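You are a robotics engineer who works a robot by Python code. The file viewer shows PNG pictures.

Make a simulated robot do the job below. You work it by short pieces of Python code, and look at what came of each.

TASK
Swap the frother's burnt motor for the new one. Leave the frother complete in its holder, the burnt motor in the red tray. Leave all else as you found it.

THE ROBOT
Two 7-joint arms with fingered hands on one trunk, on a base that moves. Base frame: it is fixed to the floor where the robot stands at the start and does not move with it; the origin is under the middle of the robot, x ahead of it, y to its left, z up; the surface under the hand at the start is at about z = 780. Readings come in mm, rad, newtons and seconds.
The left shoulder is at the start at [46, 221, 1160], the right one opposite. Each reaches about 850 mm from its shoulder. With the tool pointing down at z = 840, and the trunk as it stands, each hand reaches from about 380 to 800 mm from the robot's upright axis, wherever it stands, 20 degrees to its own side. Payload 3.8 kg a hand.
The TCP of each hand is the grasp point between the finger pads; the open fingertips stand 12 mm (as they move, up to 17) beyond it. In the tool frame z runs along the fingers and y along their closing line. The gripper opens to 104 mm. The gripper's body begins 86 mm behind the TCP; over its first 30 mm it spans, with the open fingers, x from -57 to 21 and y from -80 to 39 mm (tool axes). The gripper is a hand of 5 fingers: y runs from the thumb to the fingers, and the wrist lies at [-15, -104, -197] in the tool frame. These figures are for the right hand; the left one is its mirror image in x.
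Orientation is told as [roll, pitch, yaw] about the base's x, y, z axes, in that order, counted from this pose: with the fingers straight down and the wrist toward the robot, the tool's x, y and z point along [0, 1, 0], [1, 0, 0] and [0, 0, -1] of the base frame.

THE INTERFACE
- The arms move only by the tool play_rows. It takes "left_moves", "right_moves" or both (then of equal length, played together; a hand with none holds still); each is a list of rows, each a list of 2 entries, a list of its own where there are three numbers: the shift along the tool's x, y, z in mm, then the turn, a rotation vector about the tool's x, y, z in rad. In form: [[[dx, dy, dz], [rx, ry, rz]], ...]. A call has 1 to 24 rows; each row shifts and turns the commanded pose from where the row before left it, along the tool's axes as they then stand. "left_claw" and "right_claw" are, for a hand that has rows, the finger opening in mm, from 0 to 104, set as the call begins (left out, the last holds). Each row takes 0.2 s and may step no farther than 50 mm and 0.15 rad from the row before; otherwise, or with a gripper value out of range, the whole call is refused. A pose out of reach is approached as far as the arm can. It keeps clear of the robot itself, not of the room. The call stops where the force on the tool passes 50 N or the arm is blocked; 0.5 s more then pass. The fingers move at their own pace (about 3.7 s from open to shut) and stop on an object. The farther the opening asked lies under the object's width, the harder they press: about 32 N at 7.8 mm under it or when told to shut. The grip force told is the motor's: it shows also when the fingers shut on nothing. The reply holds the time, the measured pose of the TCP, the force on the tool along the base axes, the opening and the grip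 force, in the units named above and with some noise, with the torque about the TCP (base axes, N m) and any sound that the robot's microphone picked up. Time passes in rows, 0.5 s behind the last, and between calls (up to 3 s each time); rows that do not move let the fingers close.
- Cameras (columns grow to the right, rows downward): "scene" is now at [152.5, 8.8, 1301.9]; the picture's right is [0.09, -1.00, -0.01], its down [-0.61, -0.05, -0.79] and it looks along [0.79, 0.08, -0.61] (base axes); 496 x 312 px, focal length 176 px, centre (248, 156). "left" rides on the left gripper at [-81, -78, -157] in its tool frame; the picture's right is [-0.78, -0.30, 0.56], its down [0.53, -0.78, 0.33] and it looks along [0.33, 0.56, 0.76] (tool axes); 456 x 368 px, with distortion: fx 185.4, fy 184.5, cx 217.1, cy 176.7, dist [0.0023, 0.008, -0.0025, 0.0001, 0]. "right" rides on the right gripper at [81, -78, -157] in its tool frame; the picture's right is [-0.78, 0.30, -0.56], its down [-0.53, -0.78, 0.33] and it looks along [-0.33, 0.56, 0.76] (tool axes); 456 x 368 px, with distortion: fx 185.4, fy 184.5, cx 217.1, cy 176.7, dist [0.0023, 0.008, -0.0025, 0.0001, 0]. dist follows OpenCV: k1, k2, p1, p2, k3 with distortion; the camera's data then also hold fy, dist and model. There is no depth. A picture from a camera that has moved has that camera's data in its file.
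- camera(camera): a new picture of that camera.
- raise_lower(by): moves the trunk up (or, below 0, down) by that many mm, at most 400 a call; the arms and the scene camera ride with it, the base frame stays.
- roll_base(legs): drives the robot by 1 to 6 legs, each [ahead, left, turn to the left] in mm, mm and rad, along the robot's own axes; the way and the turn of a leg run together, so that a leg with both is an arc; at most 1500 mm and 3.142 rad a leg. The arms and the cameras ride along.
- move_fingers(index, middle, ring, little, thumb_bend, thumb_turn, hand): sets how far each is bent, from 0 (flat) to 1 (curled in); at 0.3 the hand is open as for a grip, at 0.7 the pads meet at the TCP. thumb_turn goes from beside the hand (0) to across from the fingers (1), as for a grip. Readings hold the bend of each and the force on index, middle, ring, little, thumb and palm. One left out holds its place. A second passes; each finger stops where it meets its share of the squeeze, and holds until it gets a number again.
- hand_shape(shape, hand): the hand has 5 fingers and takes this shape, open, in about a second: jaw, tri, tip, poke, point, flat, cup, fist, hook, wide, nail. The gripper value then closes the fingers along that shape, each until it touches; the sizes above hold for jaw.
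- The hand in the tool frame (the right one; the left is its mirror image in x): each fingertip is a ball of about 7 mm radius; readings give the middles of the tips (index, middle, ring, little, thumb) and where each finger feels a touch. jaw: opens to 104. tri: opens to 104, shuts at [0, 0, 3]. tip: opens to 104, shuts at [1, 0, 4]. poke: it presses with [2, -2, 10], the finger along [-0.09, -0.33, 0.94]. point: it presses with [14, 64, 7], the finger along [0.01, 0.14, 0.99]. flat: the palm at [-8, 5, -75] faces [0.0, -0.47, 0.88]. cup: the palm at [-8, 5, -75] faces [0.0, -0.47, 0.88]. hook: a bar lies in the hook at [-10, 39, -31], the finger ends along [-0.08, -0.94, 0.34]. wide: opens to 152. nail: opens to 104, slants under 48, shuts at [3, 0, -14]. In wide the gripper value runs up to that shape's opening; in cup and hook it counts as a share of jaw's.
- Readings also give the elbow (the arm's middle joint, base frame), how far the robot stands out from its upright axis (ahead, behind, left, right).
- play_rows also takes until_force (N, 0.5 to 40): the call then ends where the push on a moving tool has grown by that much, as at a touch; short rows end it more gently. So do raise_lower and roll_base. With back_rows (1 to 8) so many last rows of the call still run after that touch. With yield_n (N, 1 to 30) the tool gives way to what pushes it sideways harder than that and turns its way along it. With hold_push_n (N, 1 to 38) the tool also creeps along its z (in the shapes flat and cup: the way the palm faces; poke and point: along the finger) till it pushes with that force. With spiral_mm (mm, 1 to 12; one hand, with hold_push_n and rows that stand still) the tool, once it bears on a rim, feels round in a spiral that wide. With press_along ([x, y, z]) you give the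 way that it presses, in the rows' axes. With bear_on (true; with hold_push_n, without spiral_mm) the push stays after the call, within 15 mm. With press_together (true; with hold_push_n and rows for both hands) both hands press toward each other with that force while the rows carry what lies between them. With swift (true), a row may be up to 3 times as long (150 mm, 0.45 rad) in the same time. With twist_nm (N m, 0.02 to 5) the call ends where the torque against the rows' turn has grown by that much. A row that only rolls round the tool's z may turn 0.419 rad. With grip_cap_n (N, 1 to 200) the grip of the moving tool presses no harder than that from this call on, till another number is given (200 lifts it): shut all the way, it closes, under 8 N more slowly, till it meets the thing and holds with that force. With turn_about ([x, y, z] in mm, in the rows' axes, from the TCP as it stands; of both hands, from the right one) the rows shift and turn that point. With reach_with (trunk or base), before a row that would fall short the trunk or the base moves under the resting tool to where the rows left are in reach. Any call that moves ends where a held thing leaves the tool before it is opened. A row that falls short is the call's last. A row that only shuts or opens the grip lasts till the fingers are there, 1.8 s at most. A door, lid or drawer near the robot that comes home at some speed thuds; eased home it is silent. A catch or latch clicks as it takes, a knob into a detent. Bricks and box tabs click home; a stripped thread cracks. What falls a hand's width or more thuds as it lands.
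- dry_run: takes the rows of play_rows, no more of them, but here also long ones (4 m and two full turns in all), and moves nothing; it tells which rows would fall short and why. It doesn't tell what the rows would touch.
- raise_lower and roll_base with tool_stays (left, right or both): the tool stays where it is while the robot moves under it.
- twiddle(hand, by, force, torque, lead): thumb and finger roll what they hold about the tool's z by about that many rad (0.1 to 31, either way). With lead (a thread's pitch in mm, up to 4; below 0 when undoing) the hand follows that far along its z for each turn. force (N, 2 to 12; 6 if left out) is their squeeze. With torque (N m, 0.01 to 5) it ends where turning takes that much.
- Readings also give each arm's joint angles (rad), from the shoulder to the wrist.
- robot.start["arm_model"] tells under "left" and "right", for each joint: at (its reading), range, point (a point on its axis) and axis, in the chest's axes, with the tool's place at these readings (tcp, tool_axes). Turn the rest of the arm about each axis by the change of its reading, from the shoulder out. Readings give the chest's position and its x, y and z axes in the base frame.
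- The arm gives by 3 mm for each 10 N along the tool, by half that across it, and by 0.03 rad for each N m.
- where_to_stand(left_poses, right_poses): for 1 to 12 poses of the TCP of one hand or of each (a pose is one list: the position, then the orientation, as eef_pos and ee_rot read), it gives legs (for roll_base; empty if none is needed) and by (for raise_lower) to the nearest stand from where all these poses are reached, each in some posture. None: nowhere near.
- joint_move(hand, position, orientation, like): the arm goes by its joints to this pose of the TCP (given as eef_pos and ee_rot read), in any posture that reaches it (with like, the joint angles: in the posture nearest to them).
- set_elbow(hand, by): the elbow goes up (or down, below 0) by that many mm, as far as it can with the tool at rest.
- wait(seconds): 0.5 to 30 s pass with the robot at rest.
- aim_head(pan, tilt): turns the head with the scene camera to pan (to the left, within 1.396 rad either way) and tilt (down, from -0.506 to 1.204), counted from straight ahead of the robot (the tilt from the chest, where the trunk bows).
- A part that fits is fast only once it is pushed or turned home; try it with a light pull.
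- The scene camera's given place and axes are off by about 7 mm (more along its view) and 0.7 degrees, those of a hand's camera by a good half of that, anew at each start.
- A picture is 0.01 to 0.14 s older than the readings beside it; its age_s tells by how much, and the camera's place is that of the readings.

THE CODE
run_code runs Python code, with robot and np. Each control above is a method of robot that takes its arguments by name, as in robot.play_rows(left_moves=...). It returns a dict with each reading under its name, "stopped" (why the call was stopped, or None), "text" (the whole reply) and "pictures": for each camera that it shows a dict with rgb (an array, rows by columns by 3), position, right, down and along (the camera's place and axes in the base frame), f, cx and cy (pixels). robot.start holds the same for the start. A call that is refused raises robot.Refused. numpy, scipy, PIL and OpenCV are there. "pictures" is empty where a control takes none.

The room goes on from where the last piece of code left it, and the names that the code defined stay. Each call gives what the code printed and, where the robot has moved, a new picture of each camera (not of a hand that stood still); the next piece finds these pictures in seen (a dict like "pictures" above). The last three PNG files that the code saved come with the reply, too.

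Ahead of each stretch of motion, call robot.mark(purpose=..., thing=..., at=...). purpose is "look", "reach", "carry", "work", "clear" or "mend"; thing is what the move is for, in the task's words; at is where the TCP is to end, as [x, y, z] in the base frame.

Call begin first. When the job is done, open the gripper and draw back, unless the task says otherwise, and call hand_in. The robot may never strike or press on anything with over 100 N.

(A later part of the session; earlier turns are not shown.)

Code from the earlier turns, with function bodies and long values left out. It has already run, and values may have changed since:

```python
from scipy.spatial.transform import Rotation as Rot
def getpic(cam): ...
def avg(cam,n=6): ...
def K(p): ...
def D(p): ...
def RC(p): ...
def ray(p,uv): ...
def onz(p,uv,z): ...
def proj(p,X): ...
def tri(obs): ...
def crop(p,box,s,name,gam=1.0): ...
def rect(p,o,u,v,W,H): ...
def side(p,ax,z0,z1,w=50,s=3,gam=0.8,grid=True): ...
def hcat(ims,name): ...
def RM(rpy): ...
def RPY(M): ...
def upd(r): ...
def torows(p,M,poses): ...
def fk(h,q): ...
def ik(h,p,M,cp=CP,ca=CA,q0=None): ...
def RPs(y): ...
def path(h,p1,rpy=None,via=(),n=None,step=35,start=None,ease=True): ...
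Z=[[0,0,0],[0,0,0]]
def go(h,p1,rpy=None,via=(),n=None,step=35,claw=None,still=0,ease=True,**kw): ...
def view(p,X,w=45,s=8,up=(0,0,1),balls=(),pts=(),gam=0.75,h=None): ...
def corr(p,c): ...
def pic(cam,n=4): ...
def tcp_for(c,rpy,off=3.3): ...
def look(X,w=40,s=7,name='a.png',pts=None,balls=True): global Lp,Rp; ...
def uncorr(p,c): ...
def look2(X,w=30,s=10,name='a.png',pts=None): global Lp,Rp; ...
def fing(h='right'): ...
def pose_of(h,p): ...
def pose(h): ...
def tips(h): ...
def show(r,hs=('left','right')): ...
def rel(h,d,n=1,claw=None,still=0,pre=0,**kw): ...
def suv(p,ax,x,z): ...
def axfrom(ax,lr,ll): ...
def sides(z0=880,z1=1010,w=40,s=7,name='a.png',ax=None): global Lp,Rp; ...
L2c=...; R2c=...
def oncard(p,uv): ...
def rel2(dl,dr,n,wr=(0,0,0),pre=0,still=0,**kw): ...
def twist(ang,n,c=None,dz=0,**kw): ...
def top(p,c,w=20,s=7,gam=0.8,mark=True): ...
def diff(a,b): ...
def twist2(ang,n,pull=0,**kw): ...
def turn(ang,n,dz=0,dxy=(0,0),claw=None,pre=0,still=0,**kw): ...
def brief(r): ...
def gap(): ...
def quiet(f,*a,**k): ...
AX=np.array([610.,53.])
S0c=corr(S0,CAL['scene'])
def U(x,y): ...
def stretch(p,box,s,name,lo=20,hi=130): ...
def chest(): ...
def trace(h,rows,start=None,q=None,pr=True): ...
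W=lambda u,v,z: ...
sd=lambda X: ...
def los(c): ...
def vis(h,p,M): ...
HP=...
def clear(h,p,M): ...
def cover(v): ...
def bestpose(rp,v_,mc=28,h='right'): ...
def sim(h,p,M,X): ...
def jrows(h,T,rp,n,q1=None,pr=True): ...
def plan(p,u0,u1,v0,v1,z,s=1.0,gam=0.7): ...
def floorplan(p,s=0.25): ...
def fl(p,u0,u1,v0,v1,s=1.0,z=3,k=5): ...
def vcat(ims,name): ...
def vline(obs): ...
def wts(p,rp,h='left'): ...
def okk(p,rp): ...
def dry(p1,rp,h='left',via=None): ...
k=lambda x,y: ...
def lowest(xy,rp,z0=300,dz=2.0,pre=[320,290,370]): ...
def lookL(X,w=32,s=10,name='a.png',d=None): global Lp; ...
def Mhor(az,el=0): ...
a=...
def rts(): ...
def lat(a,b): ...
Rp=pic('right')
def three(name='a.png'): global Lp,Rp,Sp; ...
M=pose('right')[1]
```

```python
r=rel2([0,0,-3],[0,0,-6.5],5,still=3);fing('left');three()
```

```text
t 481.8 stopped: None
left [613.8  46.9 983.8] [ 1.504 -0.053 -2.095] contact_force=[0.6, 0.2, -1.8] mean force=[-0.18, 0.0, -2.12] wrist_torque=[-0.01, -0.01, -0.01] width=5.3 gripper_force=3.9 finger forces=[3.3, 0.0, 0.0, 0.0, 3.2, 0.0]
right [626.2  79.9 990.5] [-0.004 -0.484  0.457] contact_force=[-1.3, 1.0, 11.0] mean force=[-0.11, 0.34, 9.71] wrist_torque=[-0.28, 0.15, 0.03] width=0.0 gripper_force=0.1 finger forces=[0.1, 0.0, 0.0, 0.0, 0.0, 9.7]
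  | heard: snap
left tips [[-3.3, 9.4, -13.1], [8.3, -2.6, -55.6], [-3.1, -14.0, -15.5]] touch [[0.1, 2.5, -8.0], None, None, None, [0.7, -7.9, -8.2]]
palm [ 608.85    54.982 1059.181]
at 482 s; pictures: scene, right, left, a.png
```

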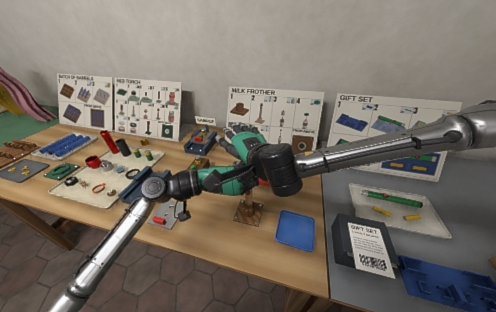

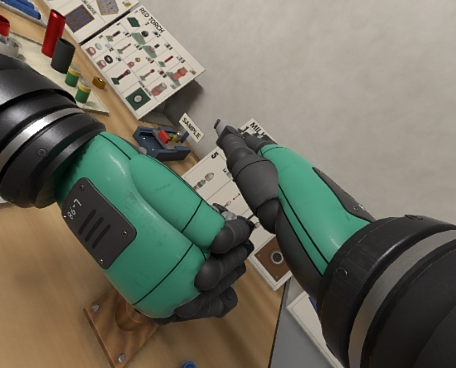

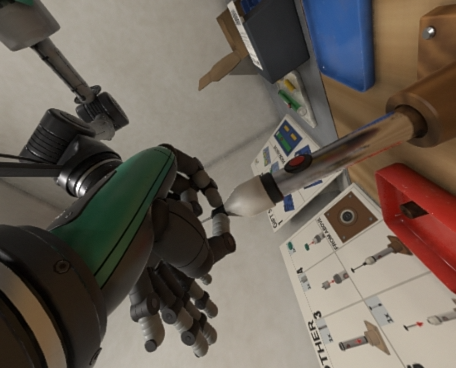

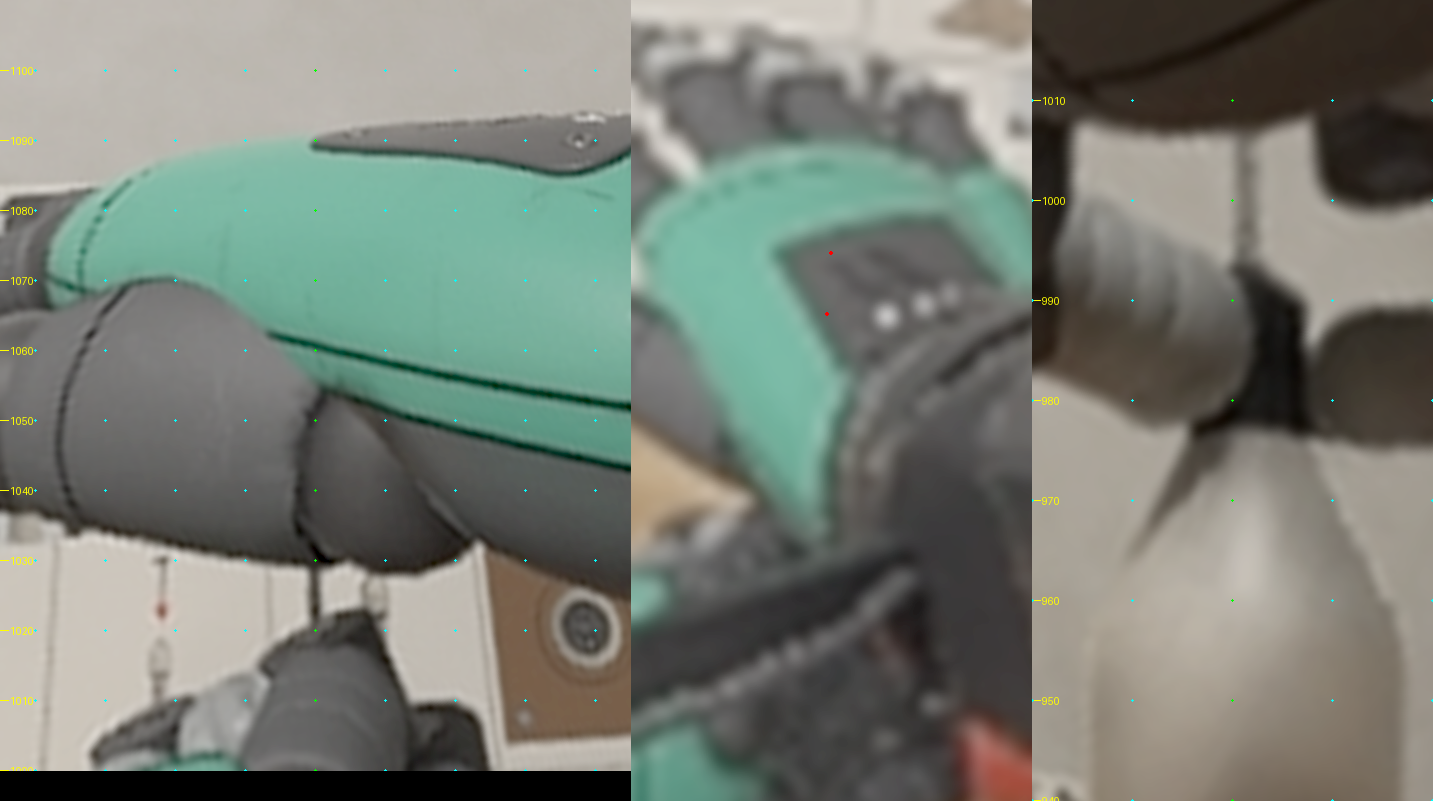

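```python
RC_=np.array([655,-85,985.]);rpc=[-0.07,-1.0,0.7]
robot.mark(purpose='clear',thing="frother's whisk",at=RC_.tolist())
p,M=pose('right');p1=p+[0,0,38]
rows=torows(p,M,[(p+[0,0,d],M) for d in (3,8,20,38)])+path('right',RC_,rpc,via=[p1+[5,-15,25],[665,-80,1060]],n=11,start=(p1,M))
HF=np.vstack([HP[5:],[[40,56,-46,10],[30,25,-65,16],[11,93,-20,9],[-11,106,-18,9],[10,50,-55,12]]])
pp,MM=p,M;LH=pose('left')[0]+(HP[:,:3]*[-1,1,1])@pose('left')[1].T;mn=[]
for d,w in rows:
    pp=pp+MM@np.array(d);MM=MM@Rot.from_rotvec(w).as_matrix();P=pp+HF[:,:3]@MM.T
    dd=np.sqrt(np.maximum(0,np.linalg.norm(P[:,:2]-AX,axis=1)-12)**2+np.maximum(0,P[:,2]-1067)**2)-HF[:,3]
    mn.append((round(dd.min()),round((np.linalg.norm(P[:,None]-LH[None],axis=2)-HF[:,3][:,None]-HP[:,3][None]).min())))
print(mn);t=robot.dry_run(right_moves=rows)['text'];print(t)
assert 'every row' in t and min(m[0] for m in mn[3:])>15
r=upd(robot.play_rows(right_moves=rows));show(r);fing('left')
Rp=pic('right');a=side(Rp,AX,900,1085,30,5)
robot.mark(purpose='work',thing="frother's whisk",at=(pose('left')[0]+[0,0,3]).tolist())
r=rel('left',[0,0,3],2,still=3);fing('left')
Rp=pic('right');hcat([a,side(Rp,AX,900,1085,30,5),side(pic('left'),AX,900,1085,30,5)],'a.png')
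```

```text
[(-10, -20), (-10, -16), (-6, -5), (5, 12), (11, 18), (19, 24), (29, 33), (29, 46), (36, 62), (47, 76), (58, 84), (69, 93), (79, 99), (85, 92), (88, 86)]
every row is in reach
right fingertips at the last pose, as now bent (base frame): [[672.0, -56.0, 1069.0], [691.0, -68.0, 1080.0], [697.0, -91.0, 1076.0], [693.0, -123.0, 1064.0], [621.0, -58.0, 1050.0]]
Traceback (most recent call last):
  File "code192", line 12, in <module>
    assert 'every row' in t and min(m[0] for m in mn[3:])>15
           ^^^^^^^^^^^^^^^^^^^^^^^^^^^^^^^^^^^^^^^^^^^^^^^^^
AssertionError
at 482 s; pictures: scene
```

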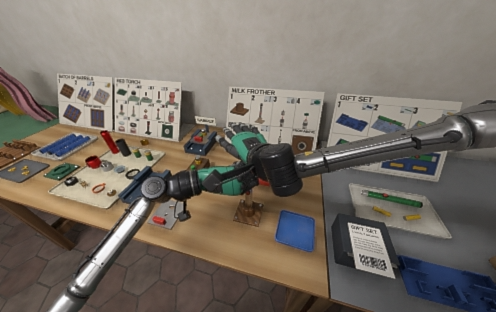

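```python
r=upd(robot.play_rows(right_moves=rows));show(r);fing('left')
Rp=pic('right');a=side(Rp,AX,900,1085,30,5)
robot.mark(purpose='work',thing="frother's whisk",at=(pose('left')[0]+[0,0,3]).tolist())
r=rel('left',[0,0,3],2,still=3);fing('left')
Rp=pic('right');hcat([a,side(Rp,AX,900,1085,30,5),side(pic('left'),AX,900,1085,30,5)],'a.png')
```

```text
t 485.2 stopped: None
left [615.5  47.3 985.5] [ 1.504 -0.054 -2.093] contact_force=[-0.2, 0.5, -1.1] wrist_torque=[0.01, -0.03, 0.0] width=5.2 gripper_force=4.0 finger forces=[3.3, 0.1, 0.0, 0.1, 3.2, 0.0]
right [653.9 -86.7 978.2] [-0.062 -1.01   0.686] contact_force=[0.5, -0.8, 1.0] wrist_torque=[-0.01, -0.02, -0.01] width=0.0 gripper_force=0.0 finger forces=[0.0, 0.1, 0.0, 0.0, 0.0, 0.0]
left tips [[-3.3, 9.4, -13.1], [8.3, -2.6, -55.6], [-3.1, -14.0, -15.5]] touch [[-0.8, 4.8, -8.0], None, None, None, [0.0, -7.6, -7.9]]
t 486.3 stopped: None
left [615.5  47.1 987. ] [ 1.503 -0.056 -2.093] contact_force=[0.3, 0.8, -1.3] mean force=[0.07, -0.14, -1.45] wrist_torque=[0.0, 0.01, 0.01] width=5.2 gripper_force=3.8 finger forces=[3.3, 0.1, 0.0, 0.0, 3.2, 0.0]
right [654.  -86.6 978.4] [-0.063 -1.008  0.686] contact_force=[-0.6, -0.2, 0.6] mean force=[0.02, -0.02, -0.53] wrist_torque=[-0.01, -0.02, 0.01] width=0.0 gripper_force=0.0 finger forces=[0.0, 0.0, 0.0, 0.0, 0.0, 0.0]
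left tips [[-3.3, 9.4, -13.1], [8.3, -2.6, -55.6], [-3.1, -14.0, -15.5]] touch [[-0.6, 3.8, -8.6], None, None, None, [0.2, -8.4, -8.4]]
at 486 s; pictures: scene, right, left, a.png
```

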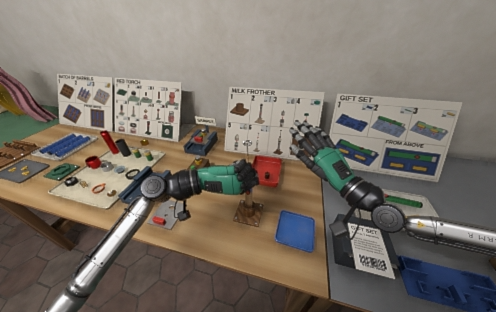

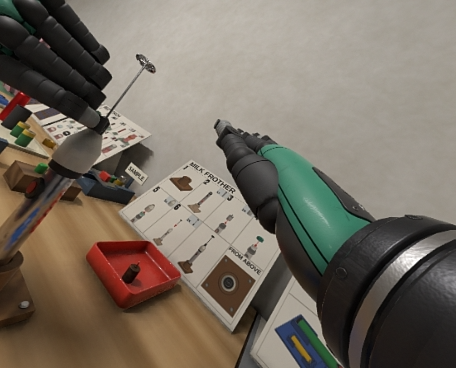

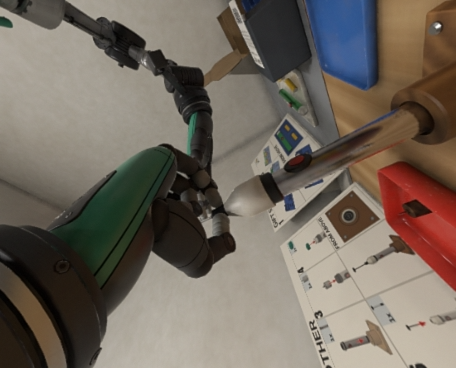

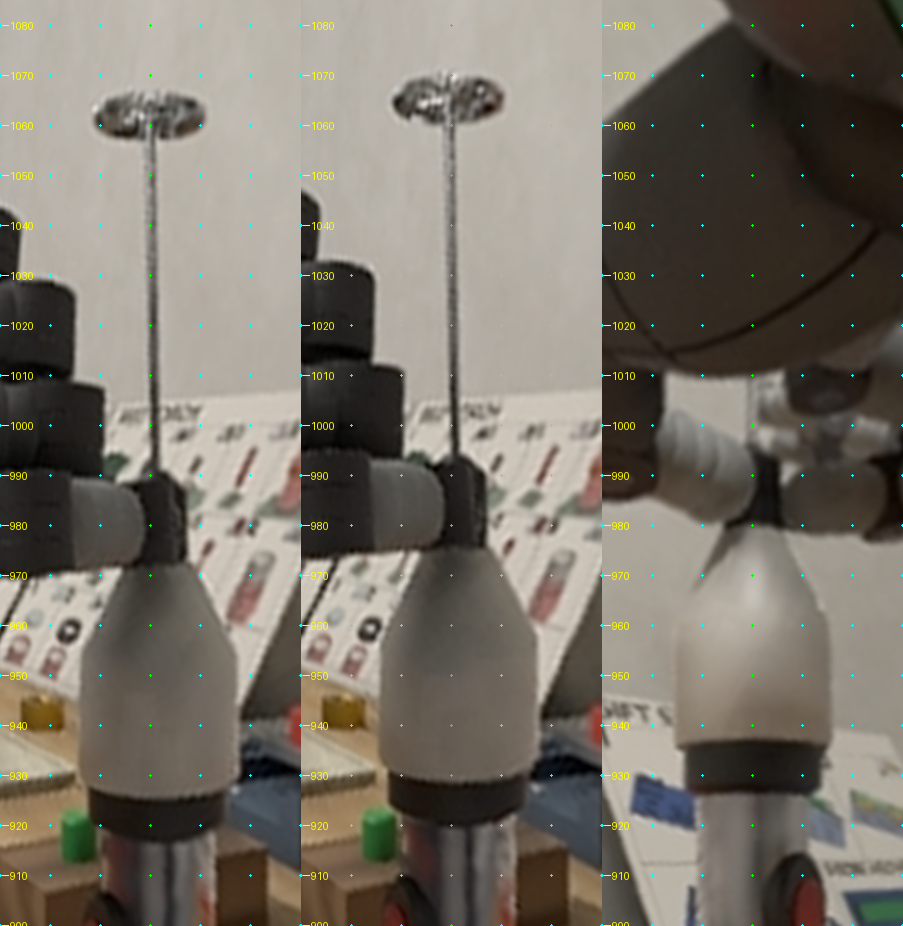

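```python
p,M=pose('left');T=p-M[:,2]*110+[0,25,-5]
robot.mark(purpose='carry',thing="frother",at=(p-[0,0,5]).tolist())
r=rel('left',[0,0,-5.2],3,still=2)
assert r['left_mean force'][2]>-0.7
robot.mark(purpose='clear',thing="frother",at=T.tolist())
p,M=pose('left')
rows=[Z]*4+path('left',T,None,via=[p-M[:,2]*60],n=7)
t=robot.dry_run(left_moves=rows)['text'];print(t);assert 'every row' in t
r=upd(robot.play_rows(left_moves=rows,left_claw=34));show(r)
Rp=pic('right',6);Lp=pic('left',6);Sp=pic('scene',10)
hcat([side(Rp,AX,800,1085,40,3.5),side(Lp,AX,800,1085,40,3.5),side(L2c,AX,800,1085,40,3.5),side(R2c,AX,800,1085,40,3.5)],'a.png')
vcat([plan(S0c,400,1130,-830,1400,783,.85),plan(Sp,400,1130,-830,1400,783,.85)],'b.png')
```

```text
t 487.4 stopped: None
left [614.5  46.1 983.4] [ 1.503 -0.056 -2.095] contact_force=[0.7, 0.6, 3.4] mean force=[-0.3, 0.56, 2.23] wrist_torque=[0.0, 0.01, 0.01] width=5.1 gripper_force=4.4 finger forces=[3.2, 0.1, 0.0, 0.1, 3.4, 0.0]
right [653.8 -86.7 978.4] [-0.063 -1.009  0.686] contact_force=[-0.1, -0.1, 0.1] mean force=[0.32, 0.06, -0.06] wrist_torque=[0.0, 0.0, 0.02] width=0.0 gripper_force=0.1 finger forces=[0.0, 0.1, 0.0, 0.1, 0.0, 0.0]
every row is in reach
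left fingertips at the last pose, as now bent (base frame): [[507.0, 125.0, 986.0], [477.0, 157.0, 1000.0], [474.0, 162.0, 1017.0], [471.0, 167.0, 1030.0], [516.0, 145.0, 987.0]]
t 491.1 stopped: None
left [521.9 127.7 988.2] [ 1.502 -0.055 -2.094] contact_force=[-0.1, 0.5, 0.3] wrist_torque=[0.02, -0.02, 0.01] width=33.9 gripper_force=0.0 finger forces=[0.0, 0.0, 0.0, 0.0, 0.1, 0.1]
right [653.7 -86.6 978.5] [-0.063 -1.009  0.686] contact_force=[-0.3, -1.4, -0.4] wrist_torque=[0.0, -0.02, -0.02] width=0.0 gripper_force=0.1 finger forces=[0.0, 0.1, 0.0, 0.0, 0.0, 0.0]
at 491 s; pictures: scene, left, a.png, b.png
```

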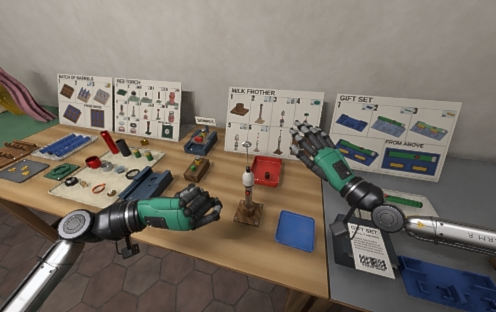

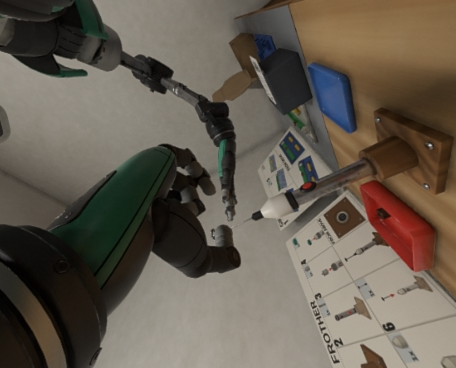

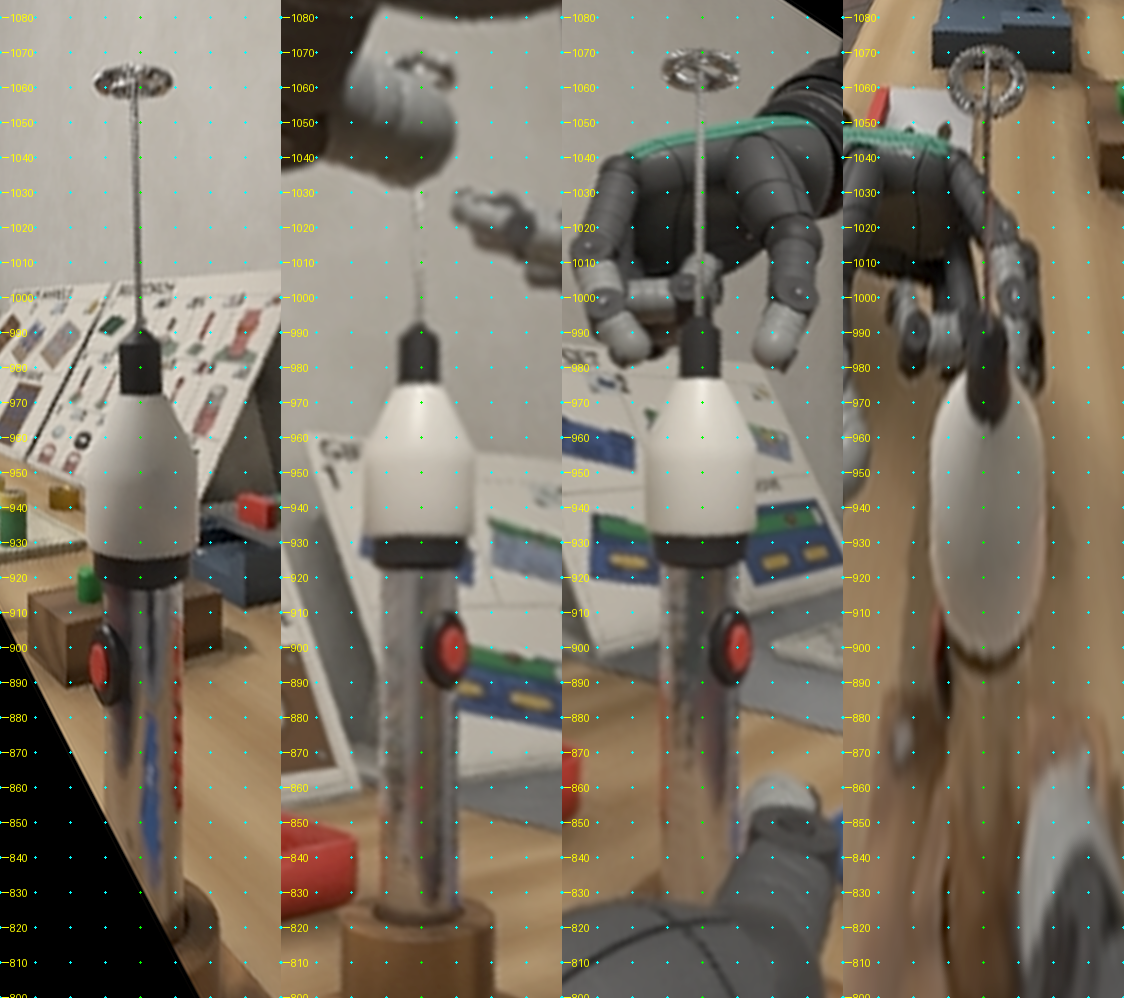

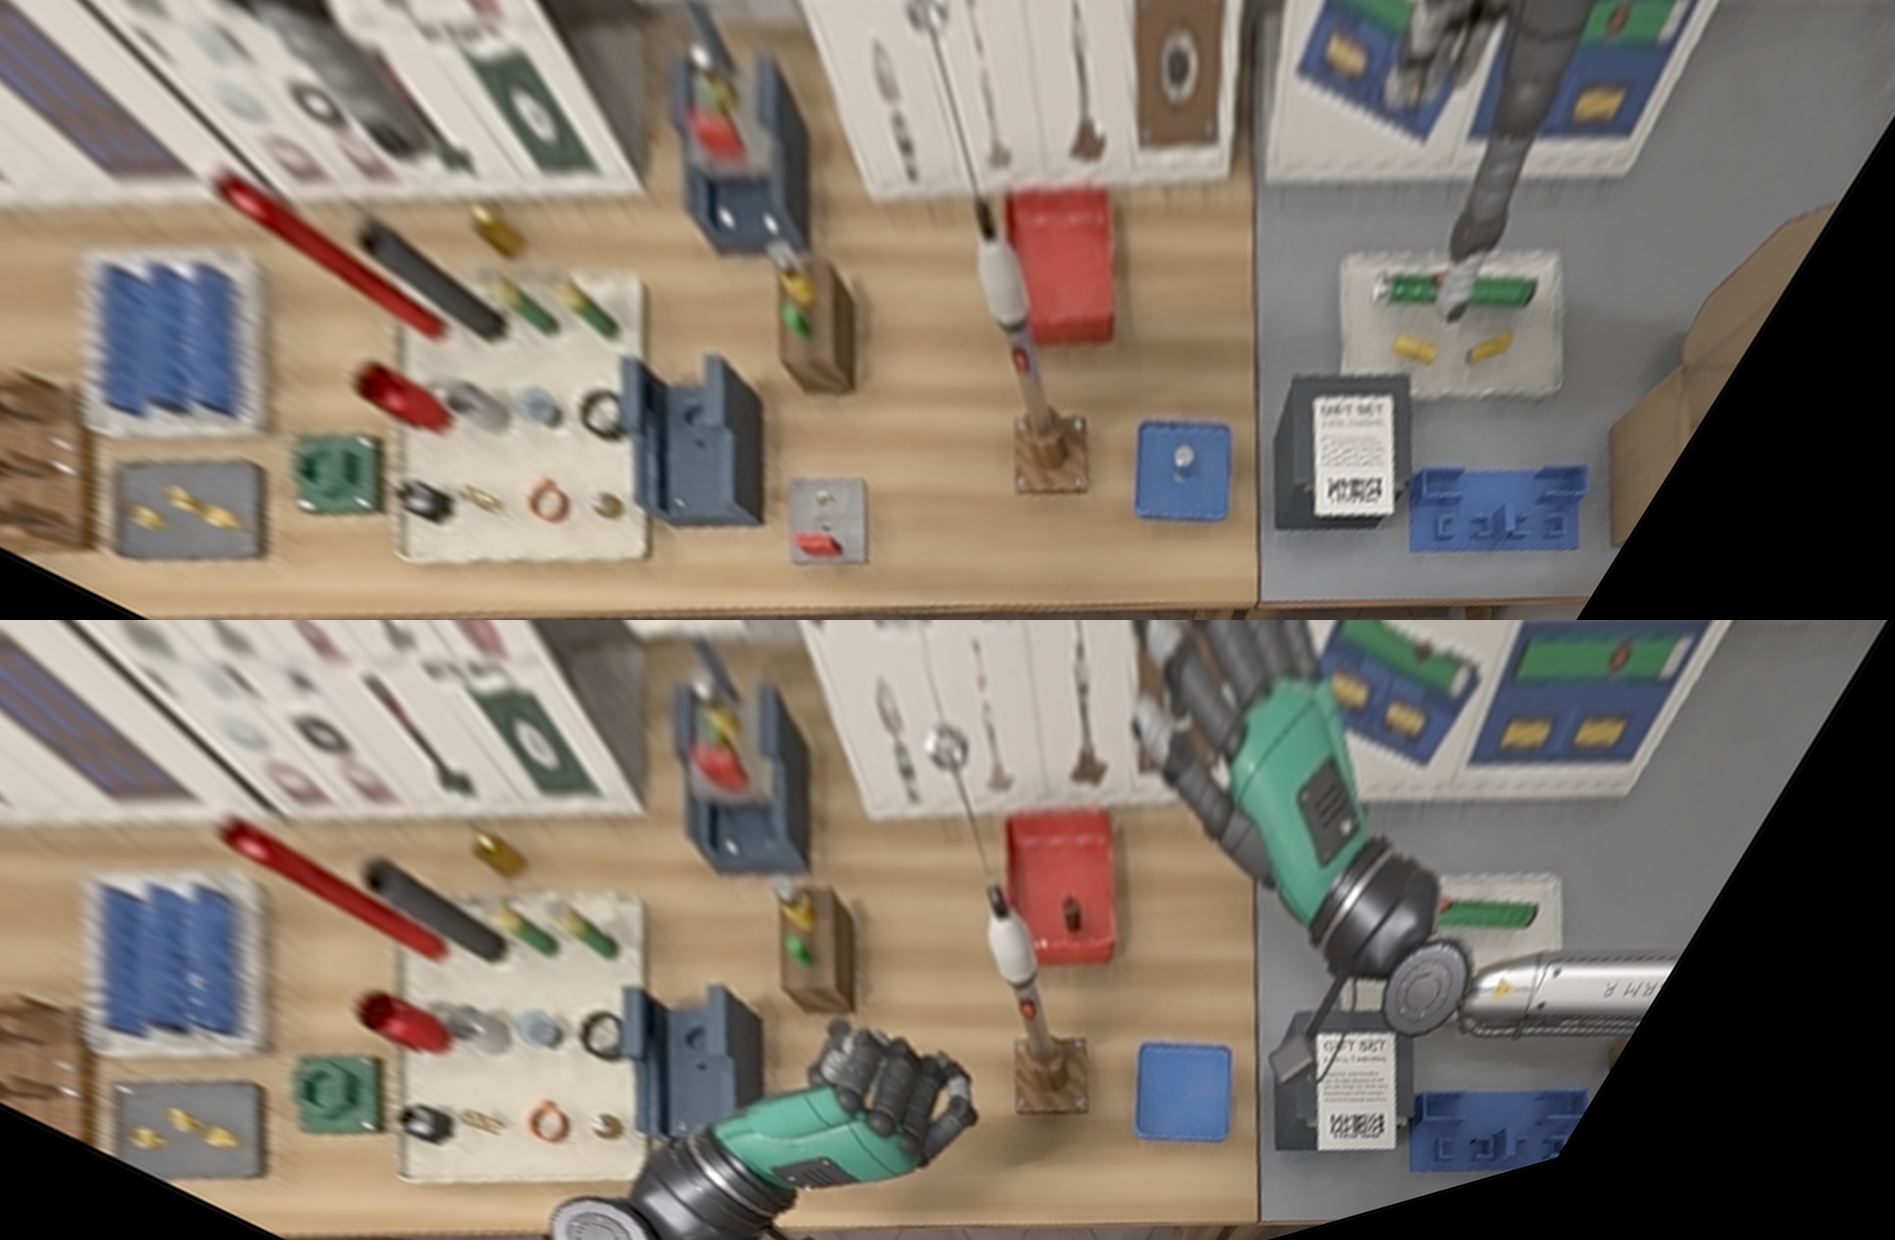

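Request:
hand_in()

```text
Handed in.
```

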